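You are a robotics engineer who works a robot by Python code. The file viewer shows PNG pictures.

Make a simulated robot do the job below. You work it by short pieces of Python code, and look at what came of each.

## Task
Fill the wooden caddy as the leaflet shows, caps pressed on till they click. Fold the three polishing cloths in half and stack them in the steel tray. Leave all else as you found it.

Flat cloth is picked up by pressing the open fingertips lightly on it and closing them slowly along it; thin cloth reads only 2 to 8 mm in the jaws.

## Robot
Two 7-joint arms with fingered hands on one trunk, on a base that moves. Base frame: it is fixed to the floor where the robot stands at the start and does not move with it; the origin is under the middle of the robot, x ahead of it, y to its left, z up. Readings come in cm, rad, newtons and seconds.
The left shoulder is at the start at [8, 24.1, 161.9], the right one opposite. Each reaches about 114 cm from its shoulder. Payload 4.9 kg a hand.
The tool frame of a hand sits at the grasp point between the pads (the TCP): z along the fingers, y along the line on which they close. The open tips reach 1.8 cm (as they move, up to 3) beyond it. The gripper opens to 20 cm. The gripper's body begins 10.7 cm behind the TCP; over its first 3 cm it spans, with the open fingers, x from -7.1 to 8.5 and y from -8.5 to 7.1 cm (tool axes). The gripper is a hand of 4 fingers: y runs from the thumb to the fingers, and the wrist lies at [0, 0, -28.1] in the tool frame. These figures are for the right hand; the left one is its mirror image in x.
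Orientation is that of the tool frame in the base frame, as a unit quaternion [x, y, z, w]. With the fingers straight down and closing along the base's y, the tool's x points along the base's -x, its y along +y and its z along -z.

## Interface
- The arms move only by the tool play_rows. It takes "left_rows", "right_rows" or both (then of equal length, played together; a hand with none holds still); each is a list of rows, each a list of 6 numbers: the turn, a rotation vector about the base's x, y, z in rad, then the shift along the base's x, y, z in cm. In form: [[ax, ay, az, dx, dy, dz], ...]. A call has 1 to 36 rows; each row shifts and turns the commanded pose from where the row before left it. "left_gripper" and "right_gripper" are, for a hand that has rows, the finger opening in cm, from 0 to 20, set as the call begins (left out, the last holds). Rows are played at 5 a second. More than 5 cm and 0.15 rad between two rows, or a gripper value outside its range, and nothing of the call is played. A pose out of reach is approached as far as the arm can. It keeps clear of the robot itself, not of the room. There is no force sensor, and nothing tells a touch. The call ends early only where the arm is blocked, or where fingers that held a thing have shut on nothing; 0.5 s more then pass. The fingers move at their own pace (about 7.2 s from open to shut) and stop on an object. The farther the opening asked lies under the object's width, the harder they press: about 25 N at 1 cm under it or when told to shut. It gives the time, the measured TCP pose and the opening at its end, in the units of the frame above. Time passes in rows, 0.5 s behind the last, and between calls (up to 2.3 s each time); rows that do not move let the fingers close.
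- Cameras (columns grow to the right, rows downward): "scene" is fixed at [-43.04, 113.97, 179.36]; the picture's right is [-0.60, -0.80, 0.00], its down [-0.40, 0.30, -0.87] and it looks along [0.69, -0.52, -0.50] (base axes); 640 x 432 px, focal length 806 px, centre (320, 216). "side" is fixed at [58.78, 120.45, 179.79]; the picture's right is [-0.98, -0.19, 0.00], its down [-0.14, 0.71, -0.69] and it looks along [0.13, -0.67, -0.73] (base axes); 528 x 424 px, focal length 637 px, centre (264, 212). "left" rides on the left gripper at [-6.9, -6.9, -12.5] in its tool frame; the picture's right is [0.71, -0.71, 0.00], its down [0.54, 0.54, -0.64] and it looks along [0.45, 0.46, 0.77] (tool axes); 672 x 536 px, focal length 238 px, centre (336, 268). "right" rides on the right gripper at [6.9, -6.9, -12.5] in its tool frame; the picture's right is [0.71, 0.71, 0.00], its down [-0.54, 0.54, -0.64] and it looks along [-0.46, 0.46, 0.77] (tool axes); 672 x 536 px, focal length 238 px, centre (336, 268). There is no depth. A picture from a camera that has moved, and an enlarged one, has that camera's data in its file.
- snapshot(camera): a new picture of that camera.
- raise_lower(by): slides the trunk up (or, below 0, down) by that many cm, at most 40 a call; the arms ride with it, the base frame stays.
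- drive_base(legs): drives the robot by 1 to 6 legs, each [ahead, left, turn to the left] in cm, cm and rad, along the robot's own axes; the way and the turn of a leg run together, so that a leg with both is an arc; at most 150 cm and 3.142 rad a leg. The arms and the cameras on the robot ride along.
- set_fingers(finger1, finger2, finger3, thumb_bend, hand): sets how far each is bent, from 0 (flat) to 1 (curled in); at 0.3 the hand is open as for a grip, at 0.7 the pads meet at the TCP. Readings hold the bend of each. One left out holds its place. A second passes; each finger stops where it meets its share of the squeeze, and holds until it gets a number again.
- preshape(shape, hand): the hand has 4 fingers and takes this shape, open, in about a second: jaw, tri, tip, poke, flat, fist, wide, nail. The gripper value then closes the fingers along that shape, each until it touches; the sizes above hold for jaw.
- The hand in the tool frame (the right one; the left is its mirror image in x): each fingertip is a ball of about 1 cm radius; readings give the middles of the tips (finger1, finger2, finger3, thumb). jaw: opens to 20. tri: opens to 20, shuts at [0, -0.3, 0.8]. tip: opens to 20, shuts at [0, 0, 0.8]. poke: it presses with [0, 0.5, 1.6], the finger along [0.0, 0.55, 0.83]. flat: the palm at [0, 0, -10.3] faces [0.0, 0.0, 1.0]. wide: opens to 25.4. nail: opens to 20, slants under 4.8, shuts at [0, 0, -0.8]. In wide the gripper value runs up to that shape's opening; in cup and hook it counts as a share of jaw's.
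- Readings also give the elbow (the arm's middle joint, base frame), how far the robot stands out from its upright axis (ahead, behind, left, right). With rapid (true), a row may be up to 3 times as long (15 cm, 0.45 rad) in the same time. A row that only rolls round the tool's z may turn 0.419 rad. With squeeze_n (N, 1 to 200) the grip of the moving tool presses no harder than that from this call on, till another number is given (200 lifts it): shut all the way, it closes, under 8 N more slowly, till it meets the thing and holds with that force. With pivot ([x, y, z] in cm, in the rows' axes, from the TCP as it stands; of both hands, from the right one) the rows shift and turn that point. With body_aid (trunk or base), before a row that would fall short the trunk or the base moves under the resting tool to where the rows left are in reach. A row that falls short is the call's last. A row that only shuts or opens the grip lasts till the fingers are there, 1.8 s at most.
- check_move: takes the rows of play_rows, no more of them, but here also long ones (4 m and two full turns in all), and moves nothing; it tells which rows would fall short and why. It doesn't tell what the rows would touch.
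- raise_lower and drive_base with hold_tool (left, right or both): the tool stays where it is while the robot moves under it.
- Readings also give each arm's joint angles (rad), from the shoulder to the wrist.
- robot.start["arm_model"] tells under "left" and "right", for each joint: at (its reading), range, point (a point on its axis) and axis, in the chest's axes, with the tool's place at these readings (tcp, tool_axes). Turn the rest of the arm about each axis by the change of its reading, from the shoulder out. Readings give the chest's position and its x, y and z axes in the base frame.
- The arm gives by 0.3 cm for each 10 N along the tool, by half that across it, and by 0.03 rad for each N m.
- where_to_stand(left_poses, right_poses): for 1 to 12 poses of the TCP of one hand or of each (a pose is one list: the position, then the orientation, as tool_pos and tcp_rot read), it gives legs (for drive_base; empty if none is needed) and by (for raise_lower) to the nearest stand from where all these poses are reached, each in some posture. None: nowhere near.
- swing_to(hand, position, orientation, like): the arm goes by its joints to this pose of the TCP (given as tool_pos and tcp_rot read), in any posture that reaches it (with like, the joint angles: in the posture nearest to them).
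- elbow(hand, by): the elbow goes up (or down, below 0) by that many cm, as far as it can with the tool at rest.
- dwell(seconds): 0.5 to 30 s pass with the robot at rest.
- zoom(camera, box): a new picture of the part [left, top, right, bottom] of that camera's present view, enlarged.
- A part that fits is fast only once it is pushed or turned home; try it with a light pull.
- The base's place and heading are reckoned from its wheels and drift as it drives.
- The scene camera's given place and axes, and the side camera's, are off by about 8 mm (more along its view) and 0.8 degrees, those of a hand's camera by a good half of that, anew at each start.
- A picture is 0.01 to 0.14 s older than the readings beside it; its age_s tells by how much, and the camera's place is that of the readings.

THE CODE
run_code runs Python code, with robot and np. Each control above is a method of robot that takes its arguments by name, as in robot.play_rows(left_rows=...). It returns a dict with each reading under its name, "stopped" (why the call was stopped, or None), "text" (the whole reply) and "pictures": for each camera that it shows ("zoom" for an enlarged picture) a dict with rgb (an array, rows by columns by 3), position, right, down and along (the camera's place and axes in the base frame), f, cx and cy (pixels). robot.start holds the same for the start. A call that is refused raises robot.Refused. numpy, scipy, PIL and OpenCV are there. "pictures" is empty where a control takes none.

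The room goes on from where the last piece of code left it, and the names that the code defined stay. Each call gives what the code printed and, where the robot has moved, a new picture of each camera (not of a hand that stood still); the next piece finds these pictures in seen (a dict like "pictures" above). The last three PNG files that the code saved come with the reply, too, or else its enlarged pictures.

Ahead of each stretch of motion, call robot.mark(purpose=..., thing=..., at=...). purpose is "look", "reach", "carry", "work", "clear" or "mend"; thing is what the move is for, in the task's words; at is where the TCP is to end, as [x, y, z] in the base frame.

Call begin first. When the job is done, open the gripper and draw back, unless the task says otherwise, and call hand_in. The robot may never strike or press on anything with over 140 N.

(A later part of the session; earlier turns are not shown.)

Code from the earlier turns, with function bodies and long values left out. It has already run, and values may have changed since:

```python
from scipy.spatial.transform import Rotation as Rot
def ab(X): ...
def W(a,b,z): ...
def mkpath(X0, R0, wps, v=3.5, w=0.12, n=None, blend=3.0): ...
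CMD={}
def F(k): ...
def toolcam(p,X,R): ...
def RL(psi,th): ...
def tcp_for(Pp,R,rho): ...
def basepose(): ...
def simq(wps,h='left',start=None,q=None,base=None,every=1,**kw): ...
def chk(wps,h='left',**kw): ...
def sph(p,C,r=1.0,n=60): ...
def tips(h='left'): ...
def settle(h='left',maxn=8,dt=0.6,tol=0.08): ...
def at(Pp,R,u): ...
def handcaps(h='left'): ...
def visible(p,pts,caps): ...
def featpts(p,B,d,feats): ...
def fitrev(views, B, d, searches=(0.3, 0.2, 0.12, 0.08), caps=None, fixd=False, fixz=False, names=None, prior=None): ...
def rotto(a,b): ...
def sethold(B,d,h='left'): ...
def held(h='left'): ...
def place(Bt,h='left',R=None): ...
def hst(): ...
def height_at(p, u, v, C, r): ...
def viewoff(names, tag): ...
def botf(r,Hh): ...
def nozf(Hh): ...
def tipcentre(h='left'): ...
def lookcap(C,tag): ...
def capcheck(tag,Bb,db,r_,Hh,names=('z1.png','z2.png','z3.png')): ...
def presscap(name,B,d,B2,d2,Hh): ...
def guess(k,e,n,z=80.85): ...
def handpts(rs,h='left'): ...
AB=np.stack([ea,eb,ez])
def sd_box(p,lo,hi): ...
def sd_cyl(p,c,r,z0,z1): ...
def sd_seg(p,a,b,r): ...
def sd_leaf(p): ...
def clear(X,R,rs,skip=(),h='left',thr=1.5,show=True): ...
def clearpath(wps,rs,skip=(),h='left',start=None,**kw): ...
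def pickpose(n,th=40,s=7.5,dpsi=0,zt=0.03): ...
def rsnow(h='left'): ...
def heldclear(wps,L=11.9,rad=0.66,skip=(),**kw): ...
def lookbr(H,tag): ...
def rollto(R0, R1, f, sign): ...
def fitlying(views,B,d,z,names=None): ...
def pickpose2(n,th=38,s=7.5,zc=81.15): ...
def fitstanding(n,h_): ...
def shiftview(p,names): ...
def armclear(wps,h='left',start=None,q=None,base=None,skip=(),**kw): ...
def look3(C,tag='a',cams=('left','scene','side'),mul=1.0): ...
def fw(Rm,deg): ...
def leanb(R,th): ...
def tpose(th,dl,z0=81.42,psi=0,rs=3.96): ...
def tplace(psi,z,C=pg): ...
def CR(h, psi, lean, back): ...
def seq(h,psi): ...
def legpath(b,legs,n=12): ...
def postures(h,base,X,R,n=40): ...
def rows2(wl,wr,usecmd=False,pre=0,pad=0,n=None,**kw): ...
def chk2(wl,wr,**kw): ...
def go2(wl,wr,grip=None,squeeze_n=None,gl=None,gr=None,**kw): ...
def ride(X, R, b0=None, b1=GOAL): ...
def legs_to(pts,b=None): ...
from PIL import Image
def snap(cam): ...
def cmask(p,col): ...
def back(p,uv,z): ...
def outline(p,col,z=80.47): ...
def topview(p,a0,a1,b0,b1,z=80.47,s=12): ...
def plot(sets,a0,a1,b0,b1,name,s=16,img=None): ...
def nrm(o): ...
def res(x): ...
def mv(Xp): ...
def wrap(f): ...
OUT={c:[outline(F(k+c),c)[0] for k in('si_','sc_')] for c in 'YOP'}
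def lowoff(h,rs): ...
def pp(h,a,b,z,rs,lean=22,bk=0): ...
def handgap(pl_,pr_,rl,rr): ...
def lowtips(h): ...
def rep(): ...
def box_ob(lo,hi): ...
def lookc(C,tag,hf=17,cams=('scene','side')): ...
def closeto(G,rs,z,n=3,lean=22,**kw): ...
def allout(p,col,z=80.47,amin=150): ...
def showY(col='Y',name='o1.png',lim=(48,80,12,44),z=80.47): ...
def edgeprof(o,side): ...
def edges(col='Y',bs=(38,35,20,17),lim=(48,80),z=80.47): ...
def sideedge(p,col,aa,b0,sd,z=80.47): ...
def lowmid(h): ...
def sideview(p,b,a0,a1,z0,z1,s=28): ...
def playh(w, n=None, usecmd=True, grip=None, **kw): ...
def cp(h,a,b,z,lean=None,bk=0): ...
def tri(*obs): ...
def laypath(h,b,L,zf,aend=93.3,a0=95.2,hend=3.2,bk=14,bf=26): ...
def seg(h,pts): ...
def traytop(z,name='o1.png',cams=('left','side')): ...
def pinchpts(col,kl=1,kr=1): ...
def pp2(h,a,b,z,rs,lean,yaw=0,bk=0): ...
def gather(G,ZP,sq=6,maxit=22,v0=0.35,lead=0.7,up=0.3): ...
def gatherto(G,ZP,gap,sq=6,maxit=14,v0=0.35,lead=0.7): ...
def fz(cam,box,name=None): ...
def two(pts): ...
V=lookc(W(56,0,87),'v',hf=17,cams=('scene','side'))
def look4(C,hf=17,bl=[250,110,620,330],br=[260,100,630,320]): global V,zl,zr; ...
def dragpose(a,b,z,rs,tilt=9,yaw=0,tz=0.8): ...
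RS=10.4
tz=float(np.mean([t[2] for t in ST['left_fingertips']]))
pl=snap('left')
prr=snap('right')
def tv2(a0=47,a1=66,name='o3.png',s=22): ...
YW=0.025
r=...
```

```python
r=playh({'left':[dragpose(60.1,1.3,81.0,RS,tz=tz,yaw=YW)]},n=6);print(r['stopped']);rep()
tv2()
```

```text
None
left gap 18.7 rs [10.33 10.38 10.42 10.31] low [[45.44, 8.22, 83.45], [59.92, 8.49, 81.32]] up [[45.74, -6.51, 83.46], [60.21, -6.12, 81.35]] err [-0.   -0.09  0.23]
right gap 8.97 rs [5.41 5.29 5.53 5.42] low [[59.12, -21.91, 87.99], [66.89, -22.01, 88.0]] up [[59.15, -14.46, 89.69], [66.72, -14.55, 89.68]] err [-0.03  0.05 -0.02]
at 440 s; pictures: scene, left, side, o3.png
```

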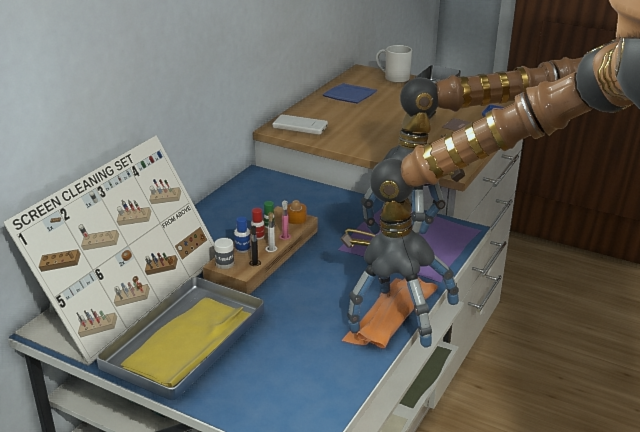

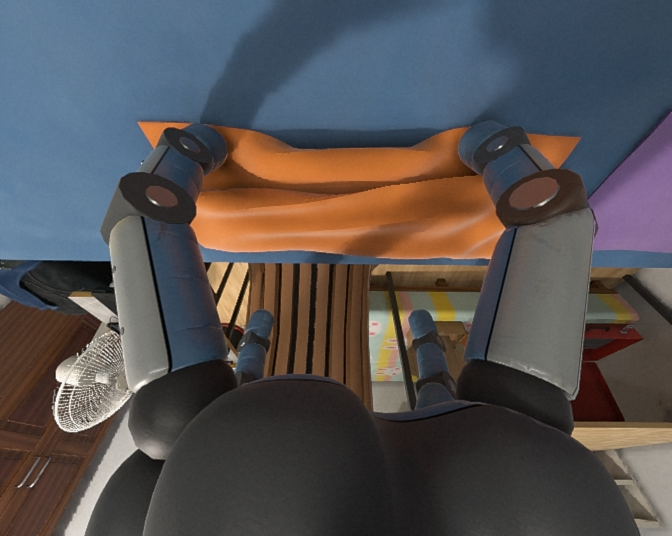

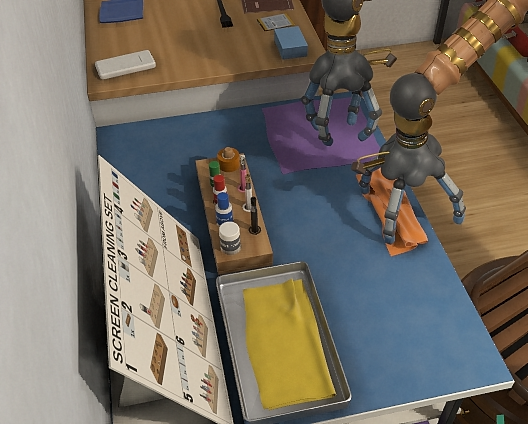

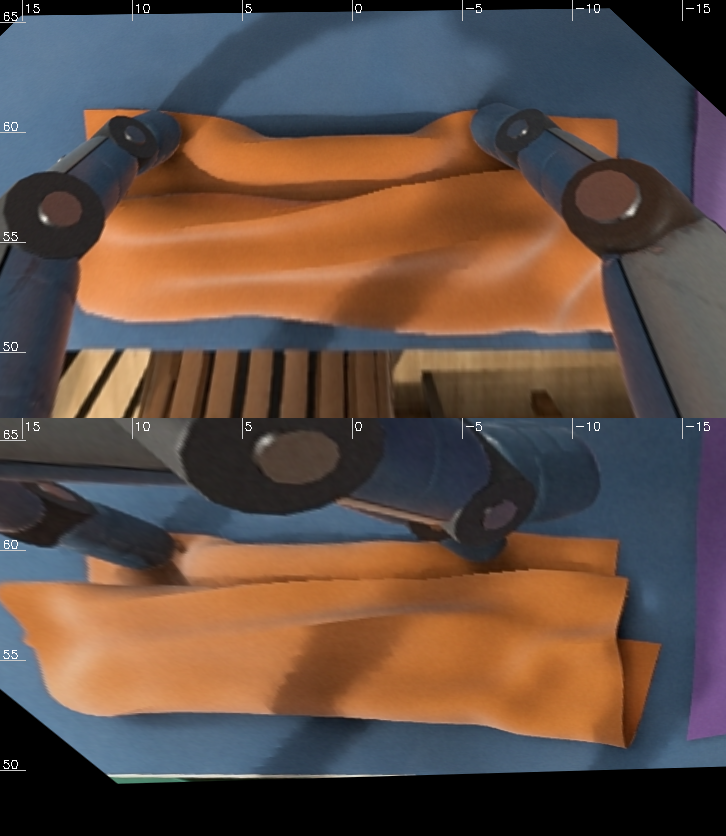

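```python
r=playh({'left':[dragpose(69,1.3,80.98,RS,tz=tz,yaw=YW)]},v=0.9);print(r['stopped']);rep()
tv2(48,74,s=18)
```

```text
None
left gap 18.66 rs [10.31 10.38 10.42 10.37] low [[54.26, 8.19, 83.49], [68.66, 8.57, 81.32]] up [[54.64, -6.55, 83.48], [69.12, -6.13, 81.29]] err [-0.04 -0.09  0.25]
right gap 8.97 rs [5.41 5.29 5.53 5.42] low [[59.12, -21.91, 87.99], [66.89, -22.01, 88.0]] up [[59.15, -14.46, 89.69], [66.72, -14.55, 89.68]] err [-0.03  0.05 -0.02]
at 443 s; pictures: scene, left, side, o3.png
```

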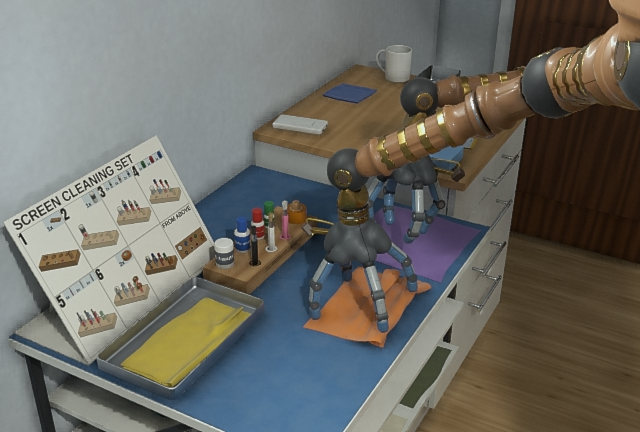

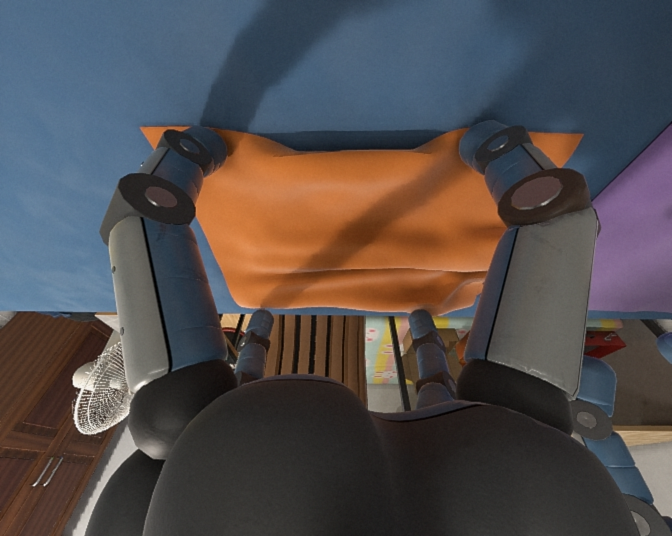

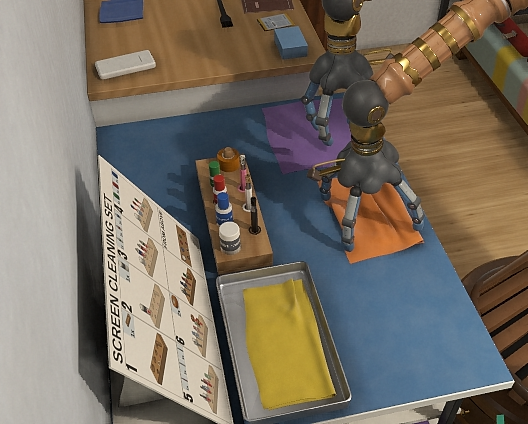

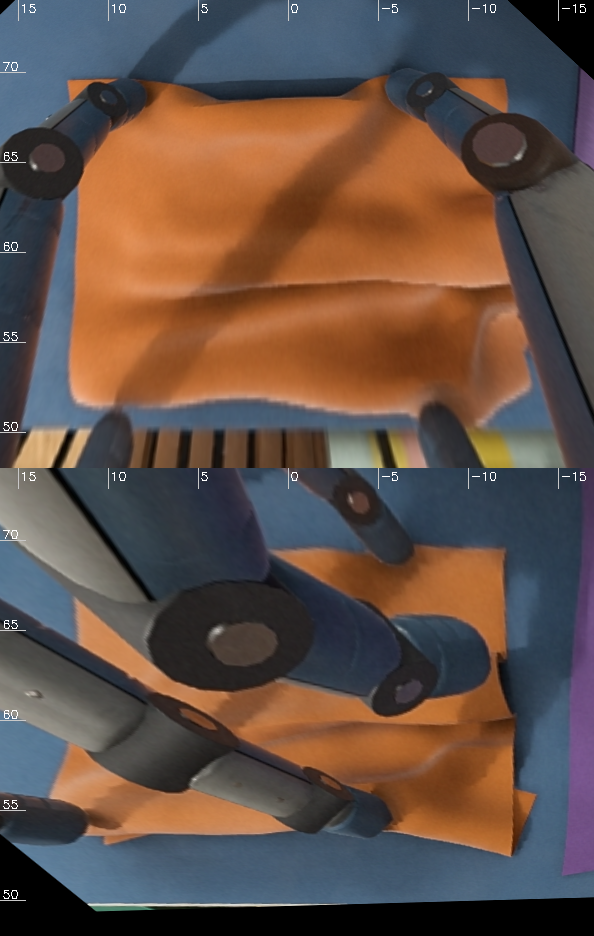

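```python
X,R=dragpose(77.0,1.3,81.3,RS,tz=tz,yaw=YW);clear(X,R,[RS]*4,thr=4)
r=playh({'left':[dragpose(77.0,1.3,80.98,RS,tz=tz,yaw=YW)]},v=0.9);print(r['stopped']);rep()
tv2(49,81,s=16);look4(W(65,0,81),hf=20)
```

```text
{'table': (-0.03, 0), 'in_black': (1.98, 6), 'tray': (2.17, 0)}
None
left gap 18.73 rs [10.4  10.38 10.42 10.37] low [[62.41, 8.21, 83.48], [76.99, 8.54, 81.38]] up [[62.77, -6.52, 83.46], [77.26, -6.13, 81.32]] err [ 0.1  -0.07  0.26]
right gap 8.97 rs [5.41 5.29 5.53 5.42] low [[59.11, -21.93, 88.0], [66.87, -22.02, 88.01]] up [[59.13, -14.48, 89.7], [66.7, -14.57, 89.69]] err [-0.05  0.04 -0.01]
at 446 s; pictures: scene, left, side, o3.png, o1.png, o2.png
```

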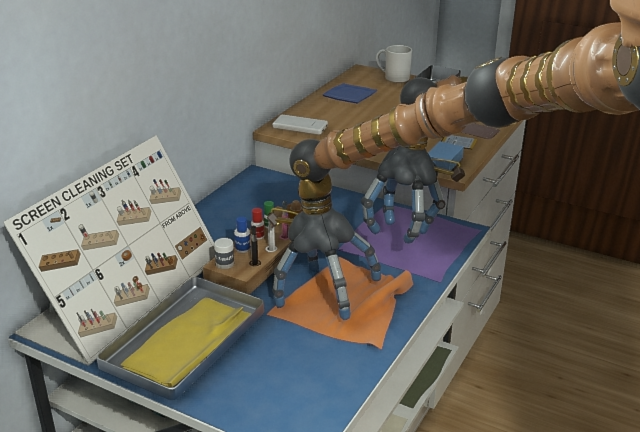

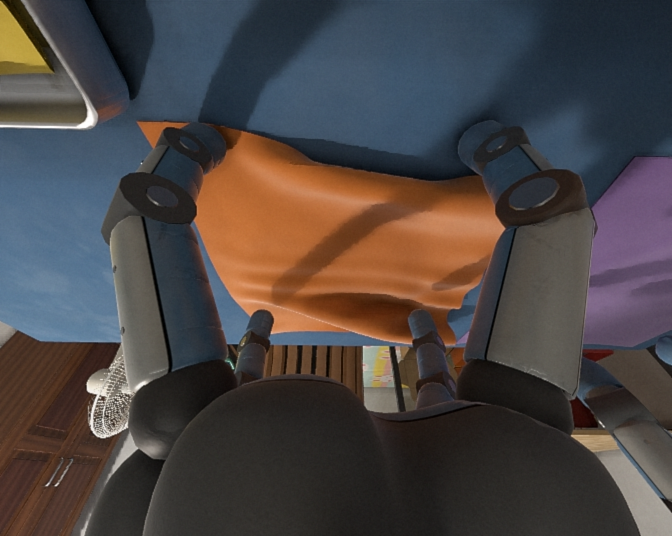

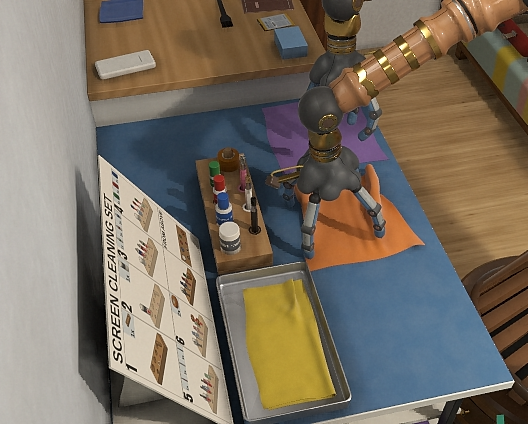

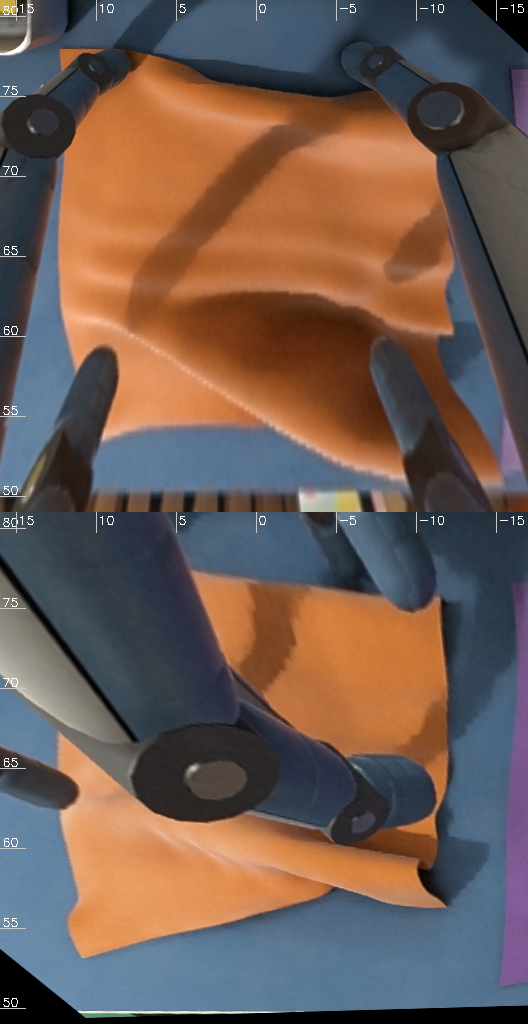

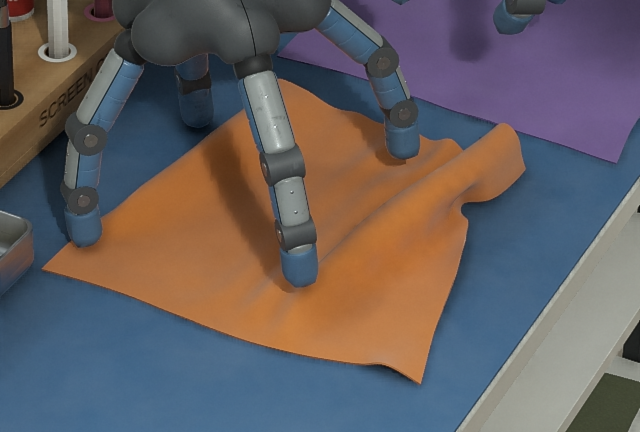

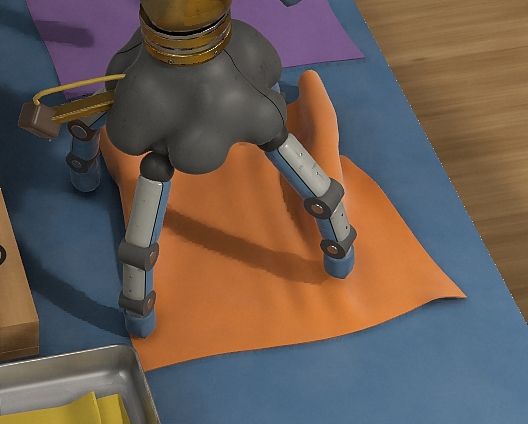

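```python
wl=[dragpose(76.3,1.6,85.0,RS,tz=tz,tilt=6),pp('left',67.5,11.5,87,7.5,10),pp('left',65.6,11.0,86,5.45,13)]
wr=[CMD['right'],pp('right',66,-19,88,5.45,13),pp('right',70.8,-9.9,85.0,5.45,13)]
def simgap(wl,wr,n,rl0,rl1,rr0,rr1,rate=0.28,**kw):
    a=mkpath(*CMD['left'],wl,n=n,**kw);b=mkpath(*CMD['right'],wr,n=n,**kw);L=list(CMD['left']);Rr=list(CMD['right']);g=[];cl={}
    for i,(p,q) in enumerate(zip(a,b)):
        for S,row in((L,p),(Rr,q)): S[0]=S[0]+np.array(row[3:]);S[1]=Rot.from_rotvec(row[:3]).as_matrix()@S[1]
        rl=rl0+np.clip(rl1-rl0,-rate*(i+1),rate*(i+1));rr=rr0+np.clip(rr1-rr0,-rate*(i+1),rate*(i+1))
        g.append(round(handgap(L,Rr,rl,rr),1))
        for h,S,r_ in(('left',L,rl),('right',Rr,rr)):
            for k,v in clear(S[0],S[1],[r_]*4,('table',),h,2.5,False).items():
                if (h,k) not in cl or v[0]<cl[(h,k)][0]: cl[(h,k)]=(*v,i)
    print('gaps',g,cl)
simgap(wl,wr[1:],18,10.4,5.45,5.45,5.45)
X,R=pp('right',75.6,-9.6,81.4,5.45,13);clear(X,R,[5.45]*4,h='right',thr=4);print(handgap(wl[-1],(X,R),5.45,5.45))
armclear(wr[1:]+[(X,R)],h='right');chk2(wl,wr[1:]+[(X,R)])
```

```text
gaps [6.5, 6.5, 5.9, 5.1, 4.2, 3.5, 3.1, 3.0, 2.7, 2.4, 2.4, 2.3, 2.6, 3.0, 3.5, 3.9, 4.2, 4.3] {('left', 'in_black'): (2.06, 6, 0), ('left', 'tray'): (2.33, 1, 0)}
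{'table': (0.08, 0), 'caddy': (2.5, 3), 'in_pink': (3.99, 3), 'in_white': (3.61, 3)}
1.7111564955843852
8 rows; min [ 0.77  0.86 -1.83  1.25  1.04 -1.34 -0.22] max [ 1.29  0.91 -1.62  1.74  1.1  -1.2  -0.12] end [ 0.77  0.86 -1.62  1.25  1.1  -1.2  -0.22] err 0.00 elbow [ 51.37 -13.49 122.78] forearm {}
8 rows: every row is in reach
left fingertips at the last pose, as now bent (base frame): [[61.1, 42.3, 84.9], [47.7, 36.5, 85.1], [53.3, 23.4, 88.4], [66.8, 29.2, 88.2]]
right fingertips at the last pose, as now bent (base frame): [[66.7, 26.7, 83.1], [73.7, 29.8, 83.1], [76.7, 22.9, 81.4], [69.6, 19.9, 81.4]]
at 446 s; pictures: scene, side
```

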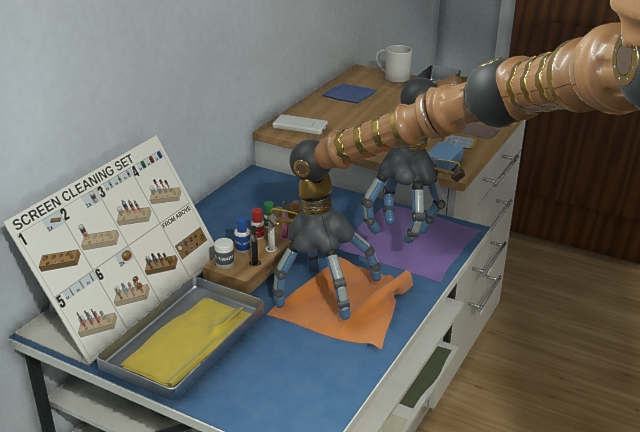

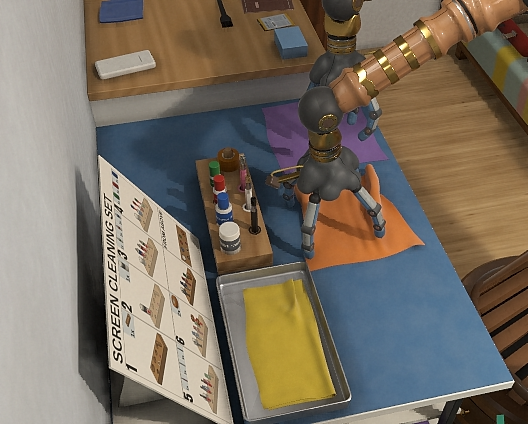

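```python
wl=[dragpose(76.3,1.6,85.0,RS,tz=tz,tilt=6),pp('left',67.5,13,87,7.5,10),pp('left',65.6,13.0,86,5.45,13)]
wr=[pp('right',65,-20.5,88,5.45,13),pp('right',70.8,-9.9,85.0,5.45,13)]
simgap(wl,wr,18,10.4,5.45,5.45,5.45);print(handgap(wl[-1],pp('right',75.6,-9.6,81.4,5.45,13),5.45,5.45))
robot.mark(purpose='mend',thing='orange polishing cloth: reach its far right corner to draw it flat',at=list(map(float,wr[-1][0])))
r=playh({'left':wl,'right':wr},n=18,grip=8.9);print(r['stopped']);rep()
tv2(49,81,s=16);look4(W(65,0,81),hf=20)
```

```text
gaps [6.6, 6.6, 6.0, 5.2, 4.4, 3.9, 3.7, 3.6, 3.4, 3.3, 3.5, 3.6, 3.9, 4.3, 4.8, 5.3, 5.7, 5.8] {('left', 'in_black'): (2.08, 6, 0), ('left', 'tray'): (2.33, 1, 0)}
3.6121423450089045
None
left gap 8.97 rs [5.42 5.49 5.37 5.44] low [[61.85, 13.07, 86.06], [69.59, 12.96, 86.09]] up [[61.91, 5.56, 87.72], [69.59, 5.55, 87.8]] err [0.11 0.03 0.1 ]
right gap 8.97 rs [5.41 5.29 5.53 5.42] low [[66.96, -9.81, 85.0], [74.72, -9.91, 85.01]] up [[66.98, -2.36, 86.7], [74.55, -2.45, 86.69]] err [ 0.    0.05 -0.01]
at 450 s; pictures: scene, right, left, side, o3.png, o1.png, o2.png
```

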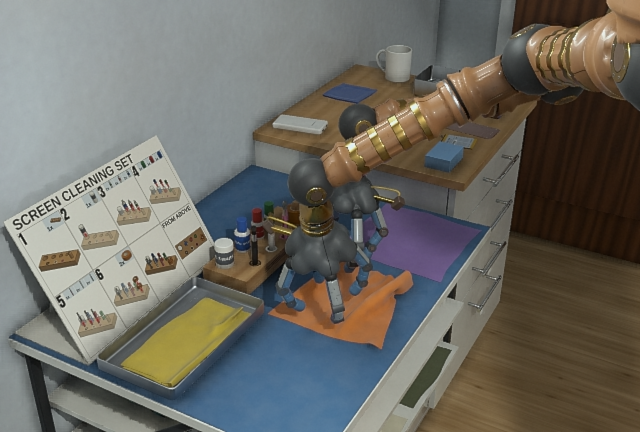

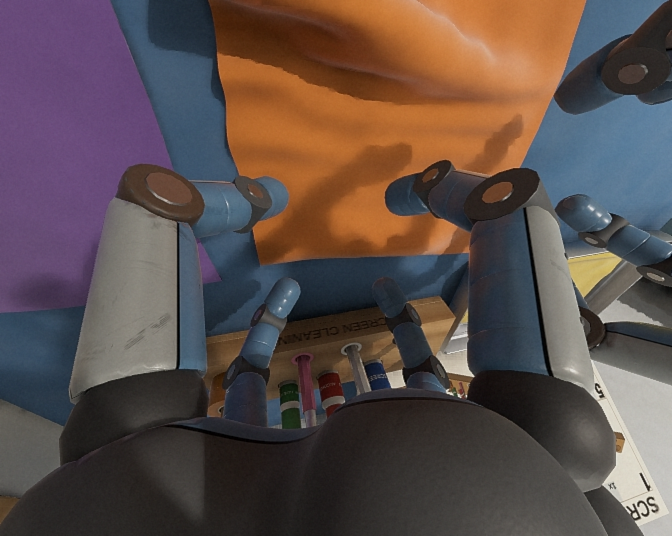

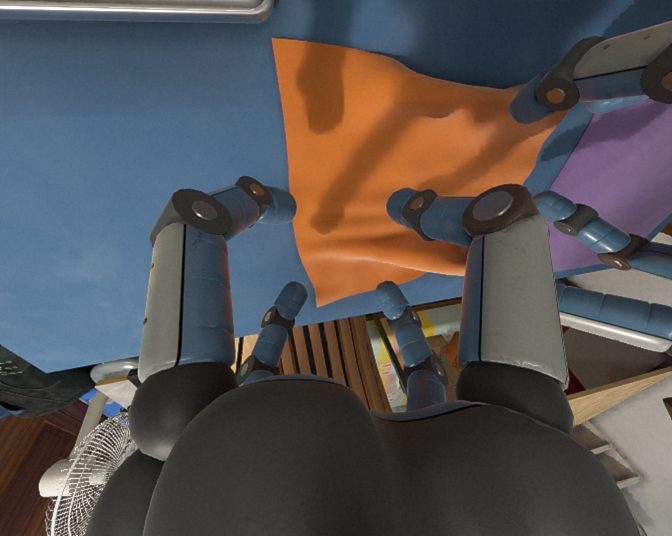

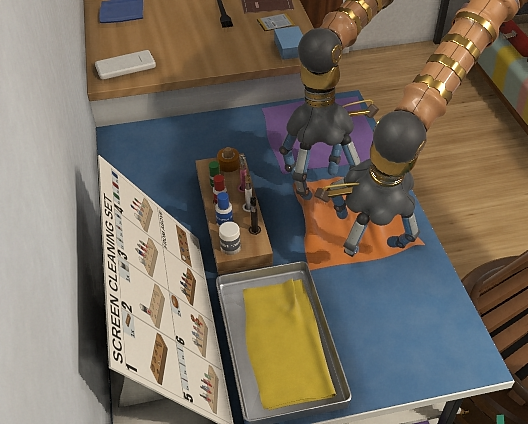

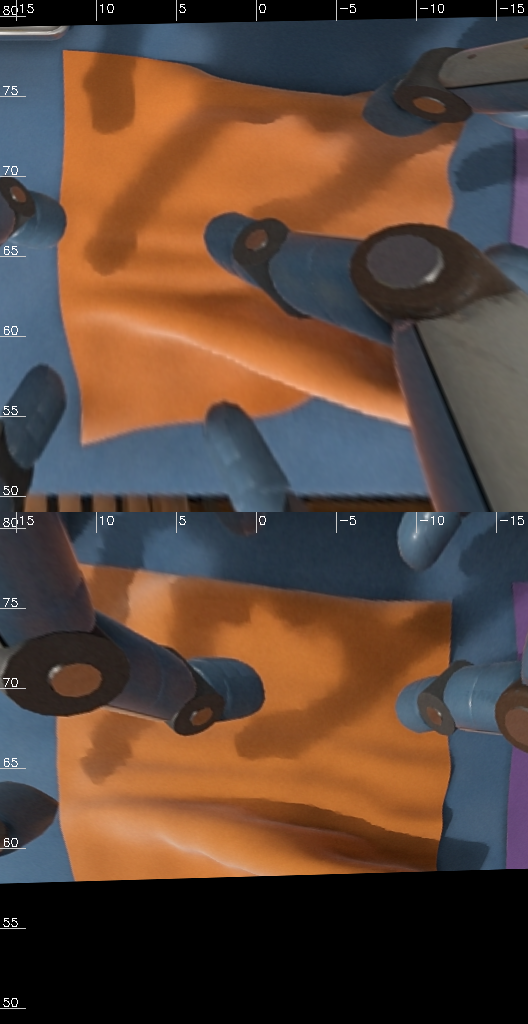

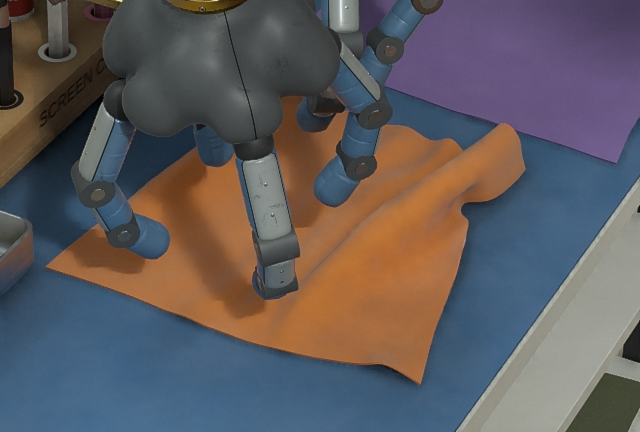

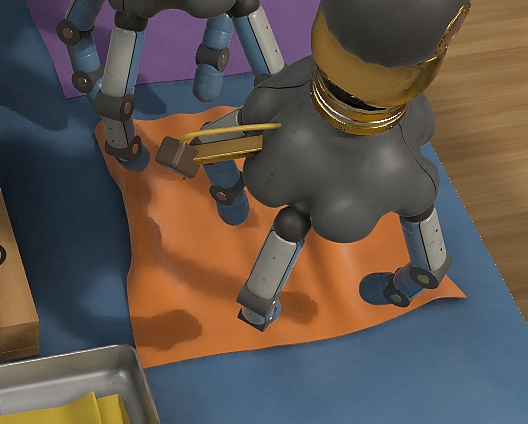

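```python
prr=snap('right');zr=fz('right',[215,215,327,304],'o1.png')
c=tri((V[1],93,128),(prr,259,265))
print(sideedge(prr,'O',[75,74,73,72,70,68,67,66,64],-12,-1).round(2))
pl=snap('left');print(sideedge(pl,'O',[73,72,70,68],-12,-1).round(2))
```

```text
[ 75.32 -12.35  80.48] res [0.02, 0.02]
[-12.26 -12.23 -12.2  -12.13    nan -11.61 -12.02 -12.13 -12.05]
[-12.97 -12.56 -12.05 -12.29]
at 450 s; pictures: o1.png
```

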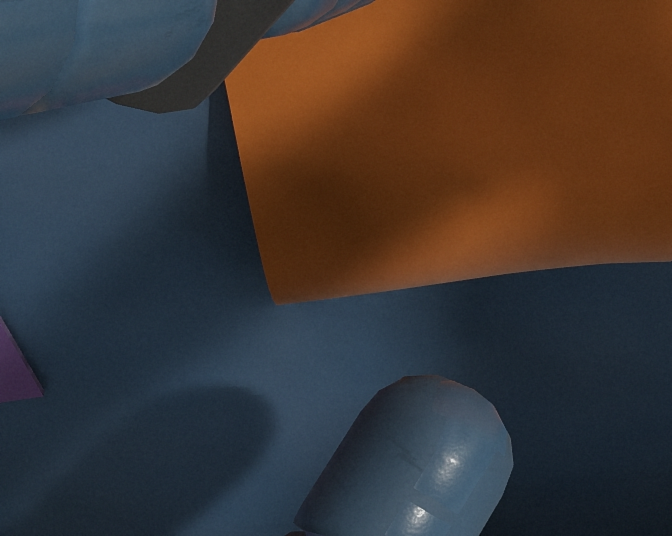

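```python
w={'right':[pp('right',70.35,-10.3,82.6,5.45,13),pp('right',70.4,-10.3,81.15,5.45,13)]}
w2={'right':[pp('right',75.3,-10.25,81.15,5.45,13)]}
robot.mark(purpose='mend',thing='orange polishing cloth: draw its right side flat',at=list(map(float,w2['right'][-1][0])))
r=playh(w,v=1.2,blend=0.8);print(r['stopped']);rep()
r=playh(w2,v=0.8);print(r['stopped']);rep()
tv2(49,83,s=16);look4(W(65,0,81),hf=20)
```

```text
None
left gap 8.97 rs [5.42 5.49 5.37 5.44] low [[61.82, 13.1, 86.1], [69.55, 12.99, 86.13]] up [[61.87, 5.59, 87.76], [69.55, 5.57, 87.84]] err [0.08 0.05 0.14]
right gap 8.97 rs [5.41 5.29 5.39 5.36] low [[66.6, -10.24, 81.46], [74.17, -10.23, 81.5]] up [[66.54, -2.76, 83.1], [74.11, -2.86, 83.07]] err [-0.05  0.05  0.25]
None
left gap 8.97 rs [5.42 5.49 5.37 5.44] low [[61.83, 13.1, 86.09], [69.56, 12.98, 86.12]] up [[61.88, 5.58, 87.75], [69.56, 5.57, 87.83]] err [0.09 0.05 0.13]
right gap 8.82 rs [5.41 5.29 5.39 5.31] low [[71.22, -10.07, 81.48], [78.83, -10.22, 81.48]] up [[71.26, -2.7, 83.12], [78.82, -2.84, 83.0]] err [-0.25  0.04  0.25]
at 454 s; pictures: scene, right, side, o3.png, o1.png, o2.png
```

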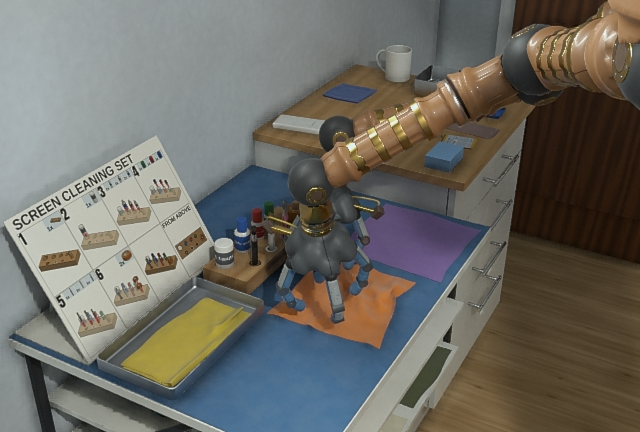

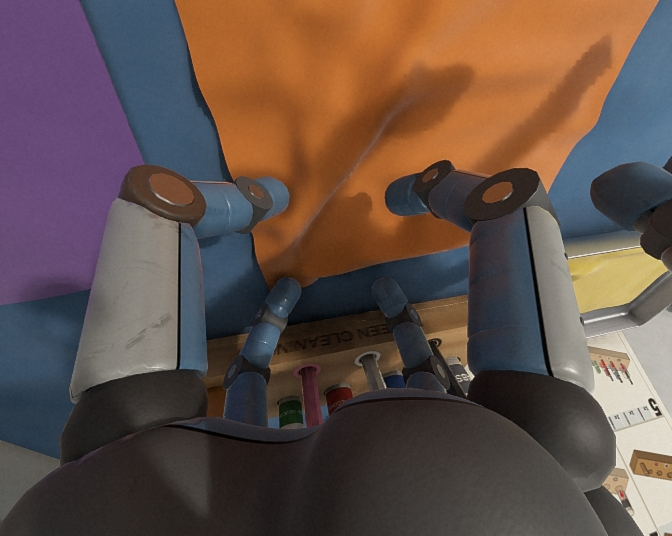

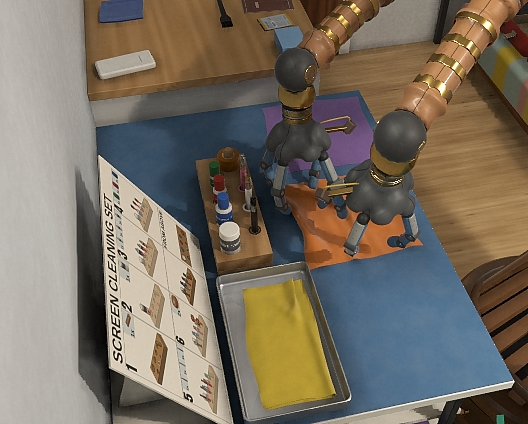

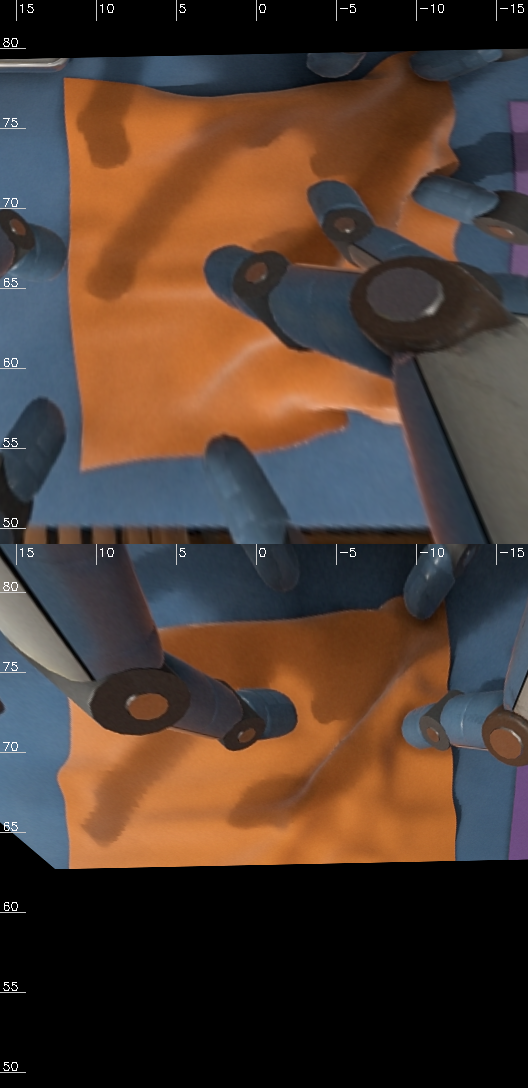

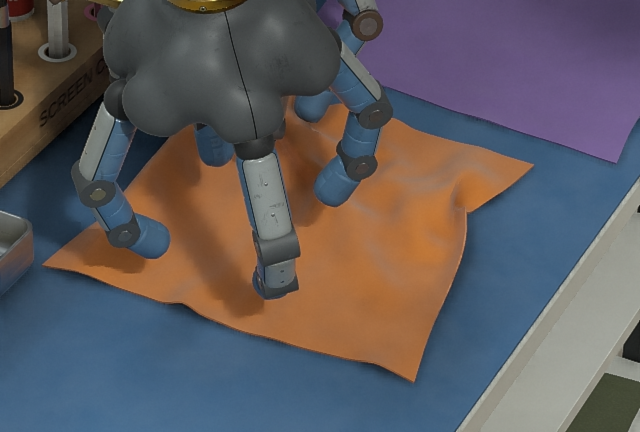

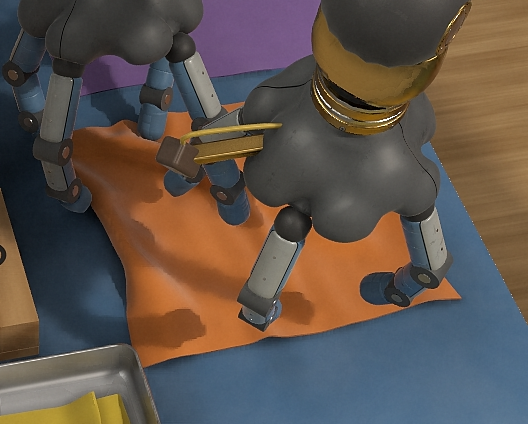

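```python
wr=[pp('right',75.0,-10.3,83.5,5.45,13),pp('right',72,-10.5,86,5.45,13),pp('right',67.6,-10.6,86,5.45,13)]
wl=[pp('left',65.8,10.2,85.5,5.45,13)]
simgap(wl,wr,8,5.45,5.45,5.45,5.45)
robot.mark(purpose='reach',thing='orange polishing cloth, middle line',at=list(map(float,wr[-1][0])))
r=playh({'left':wl,'right':wr},n=8);print(r['stopped']);rep()
tv2(49,83,s=16);look4(W(66,0,81),hf=20)
```

```text
gaps [4.2, 3.9, 4.0, 4.1, 4.7, 3.7, 2.7, 2.2] {}
None
left gap 8.97 rs [5.42 5.49 5.37 5.44] low [[62.11, 10.28, 85.53], [69.84, 10.16, 85.54]] up [[62.15, 2.76, 87.18], [69.83, 2.74, 87.23]] err [0.16 0.02 0.05]
right gap 8.93 rs [5.41 5.29 5.52 5.31] low [[63.84, -10.36, 85.99], [71.53, -10.57, 86.04]] up [[63.81, -3.02, 87.72], [71.37, -3.11, 87.72]] err [0.03 0.09 0.01]
at 456 s; pictures: scene, right, left, side, o3.png, o1.png, o2.png
```

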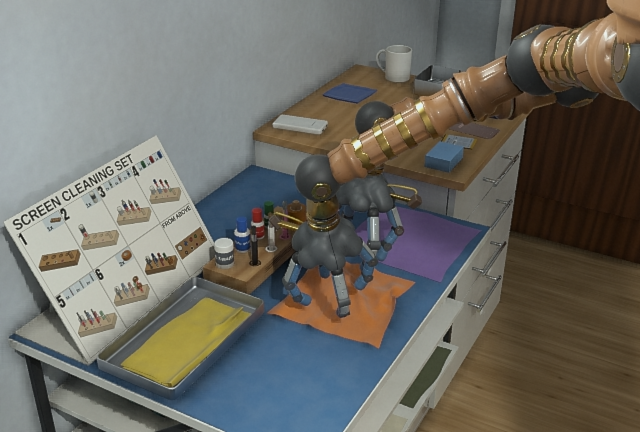

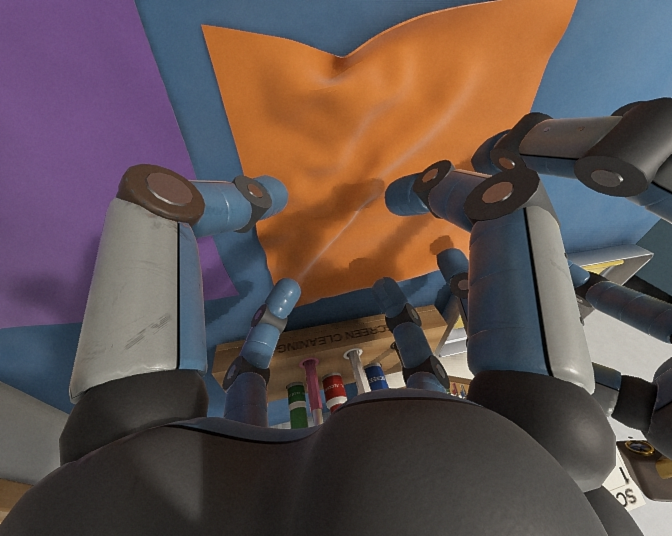

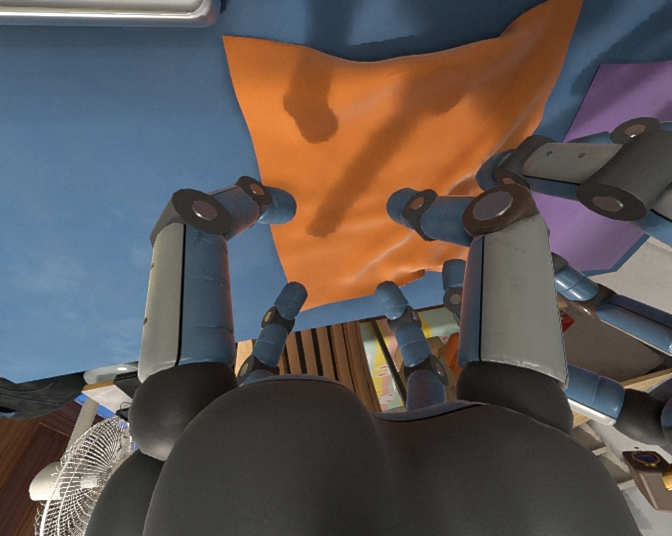

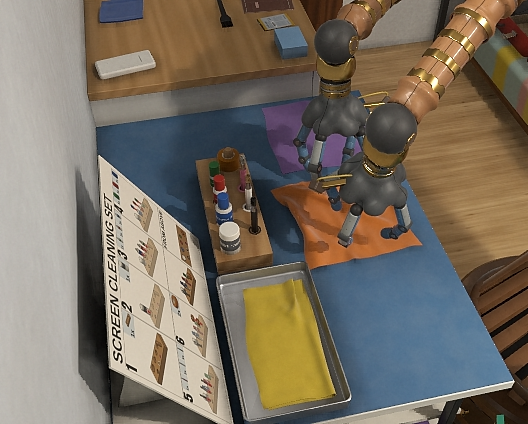

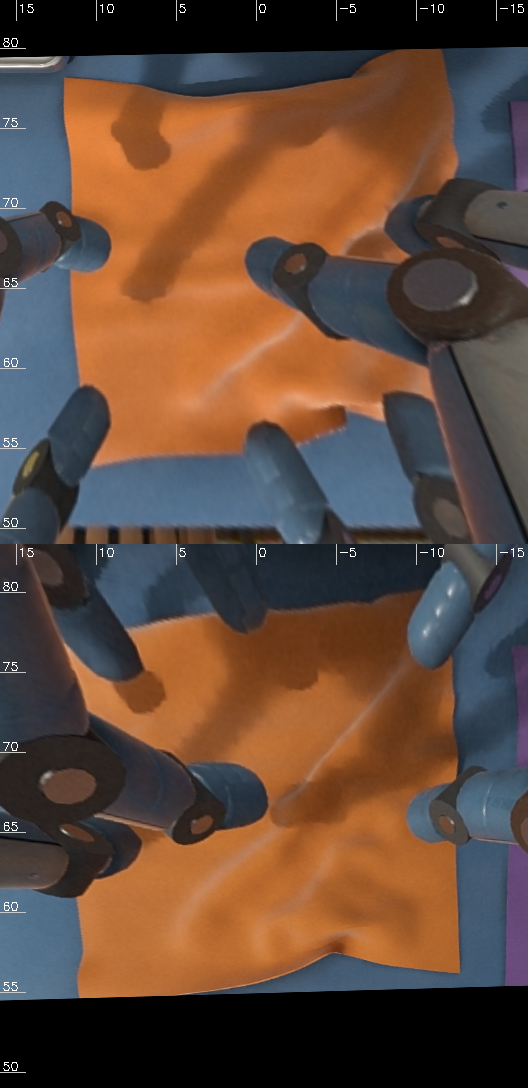

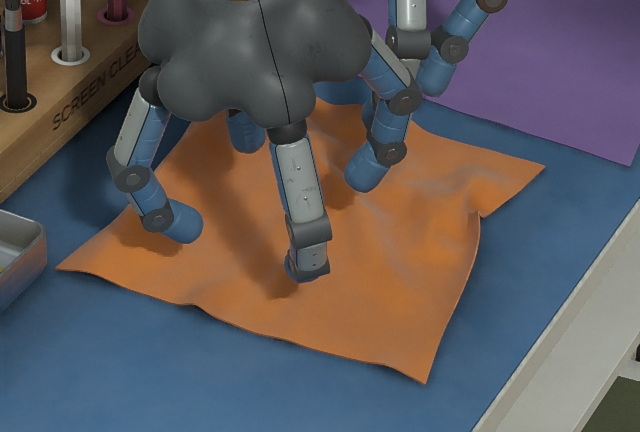

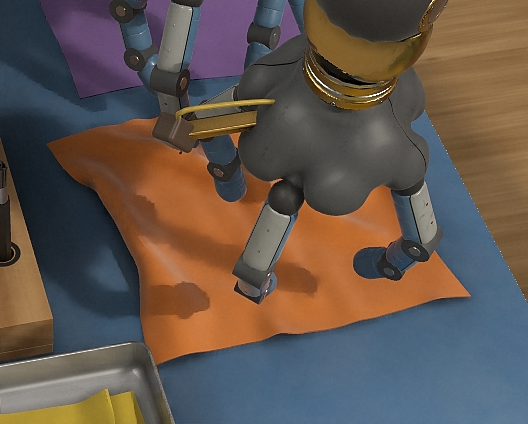

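```python
pl=snap('left');prr=snap('right')
FL=tri((V[0],56,268),(V[1],157,365),(pl,223,36));NL=tri((V[0],426,384),(V[1],471,295));NR=tri((V[0],545,167),(prr,202,25))
FR=ab(back(V[1],np.array([[48.,145]]),80.47)[0]);print(FR)
print('len L',np.linalg.norm(FL-NL),'len R',np.linalg.norm(FR-NR),'far',np.linalg.norm(FL-FR),'near',np.linalg.norm(NL-NR))
aa=np.arange(57,79,1.0);print(aa)
print('R right',sideedge(prr,'O',aa,-12.3,-1).round(2));print('R left',sideedge(pl,'O',aa,-12.3,-1).round(2));print('R side',sideedge(V[1],'O',aa,-12.3,-1).round(2))
print('L left',sideedge(pl,'O',aa,11.5,1).round(2));print('L side',sideedge(V[1],'O',aa,11.5,1).round(2));print('L scene',sideedge(V[0],'O',aa,11.5,1).round(2))
print(ab(back(pl,np.array([[300.,312]]),80.47)[0]))
q=fz('side',[255,165,343,236],'o1.png');zr=fz('right',[190,120,400,330],'o2.png');zl=fz('left',[470,0,610,170],'o3.png')
```

```text
[77.94 12.02 80.65] res [0.06, 0.22, 0.21]
[53.62 10.77 80.45] res [0.03, 0.03]
[ 56.17 -12.73  80.43] res [0.01, 0.01]
[ 80.34 -11.41  80.47]
len L 24.357961443845237 len R 24.212705559413436 far 23.559199970070484 near 23.64190605754993
[57. 58. 59. 60. 61. 62. 63. 64. 65. 66. 67. 68. 69. 70. 71. 72. 73. 74. 75. 76. 77. 78.]
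R right [-12.76 -12.71 -12.68 -12.66 -12.61 -12.56 -12.53 -12.52    nan    nan    nan -11.58 -12.61 -12.64 -12.45 -12.34 -12.43 -12.35 -12.29    nan    nan    nan]
R left [   nan -11.29 -11.01    nan    nan    nan    nan    nan    nan    nan    nan -12.14    nan    nan -11.47 -12.44 -12.67 -12.4  -12.38 -12.39 -12.26 -12.  ]
R side [   nan -13.8     nan    nan    nan    nan    nan    nan    nan    nan    nan    nan    nan    nan    nan -12.52 -12.73 -12.45 -12.47 -12.48 -12.31 -12.08]
L left [  nan   nan 11.01 11.15 11.25 11.38 11.47 11.55 11.6  11.63   nan   nan 12.15 11.55 11.53 11.56 11.61 11.75 11.93 12.03 12.03 12.02]
L side [10.68 10.83 10.98 11.09 11.21 11.22 11.33 11.48 11.52 11.46 11.44 11.13 11.22 11.44 11.46 11.48 11.51 11.49 11.42 11.53 11.72  9.82]
L scene [10.64 10.85 11.01 11.13 11.22 11.21 11.29 11.48 11.53 11.46 11.43 11.17 10.96 11.43 11.49 11.51 11.55 11.47 11.35 11.32 11.61 11.96]
[53.73 10.29 80.47]
at 456 s; pictures: o1.png, o2.png, o3.png
```

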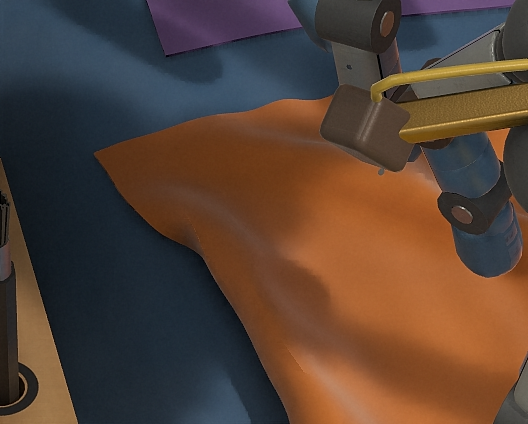

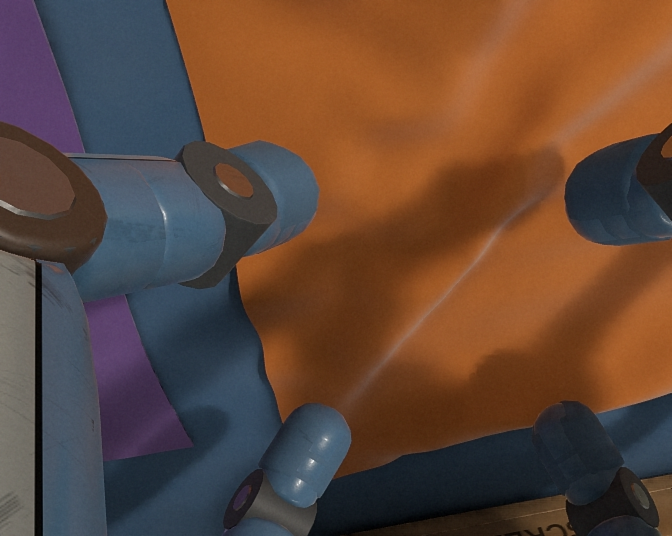

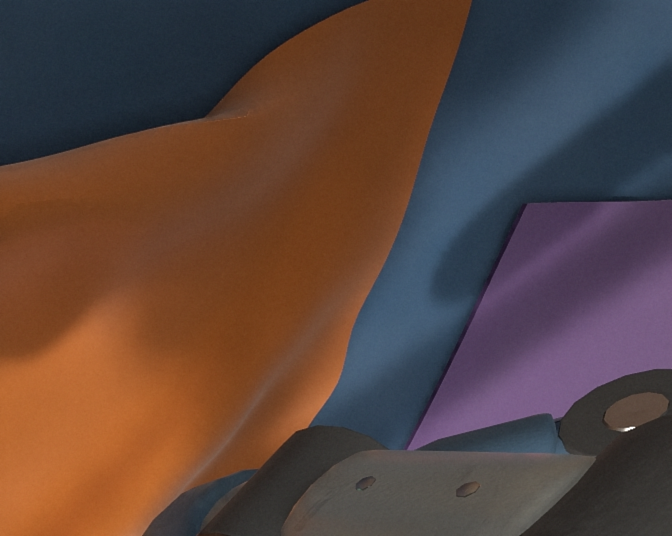

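```python
q=OUT['O'][0]@AB.T;print('orange flat size',np.ptp(q[:,0]).round(2),np.ptp(q[:,1]).round(2))
G={'left':(66.0,9.5),'right':(68.75,-10.6)};YAW={'left':0.025,'right':0.0};ZP={'left':81.13,'right':81.2}
for rs_,ln in((5.45,13),(4.5,11),(3.8,9),(3.2,7),(2.2,7),(1.3,7)):
    print(rs_,ln,round(handgap(pp2('left',*G['left'],81.4,rs_,ln),pp2('right',*G['right'],81.4,rs_,ln),rs_,rs_),2))
w={h:[pp2(h,*G[h],82.7,5.45,13,YAW[h]),pp2(h,*G[h],ZP[h],5.45,13,YAW[h])] for h in G}
robot.mark(purpose='reach',thing='orange polishing cloth, middle line',at=list(map(float,w['left'][-1][0])))
r=playh(w,v=1.2,blend=0.8);print(r['stopped']);rep()
tv2(56,78,s=20);look4(W(67,0,81),hf=18)
```

```text
orange flat size 26.27 26.18
5.45 13 2.22
4.5 11 3.22
3.8 9 3.97
3.2 7 4.59
2.2 7 6.43
1.3 7 8.2
None
left gap 8.97 rs [5.36 5.45 5.37 5.44] low [[62.18, 9.38, 81.44], [70.0, 9.47, 81.5]] up [[62.46, 1.98, 83.03], [70.14, 2.13, 83.09]] err [0.09 0.03 0.26]
right gap 8.97 rs [5.41 5.29 5.49 5.31] low [[64.93, -10.45, 81.45], [72.67, -10.58, 81.53]] up [[64.91, -3.1, 83.13], [72.48, -3.2, 83.09]] err [-0.03  0.01  0.23]
at 457 s; pictures: scene, right, left, side, o3.png, o1.png, o2.png
```

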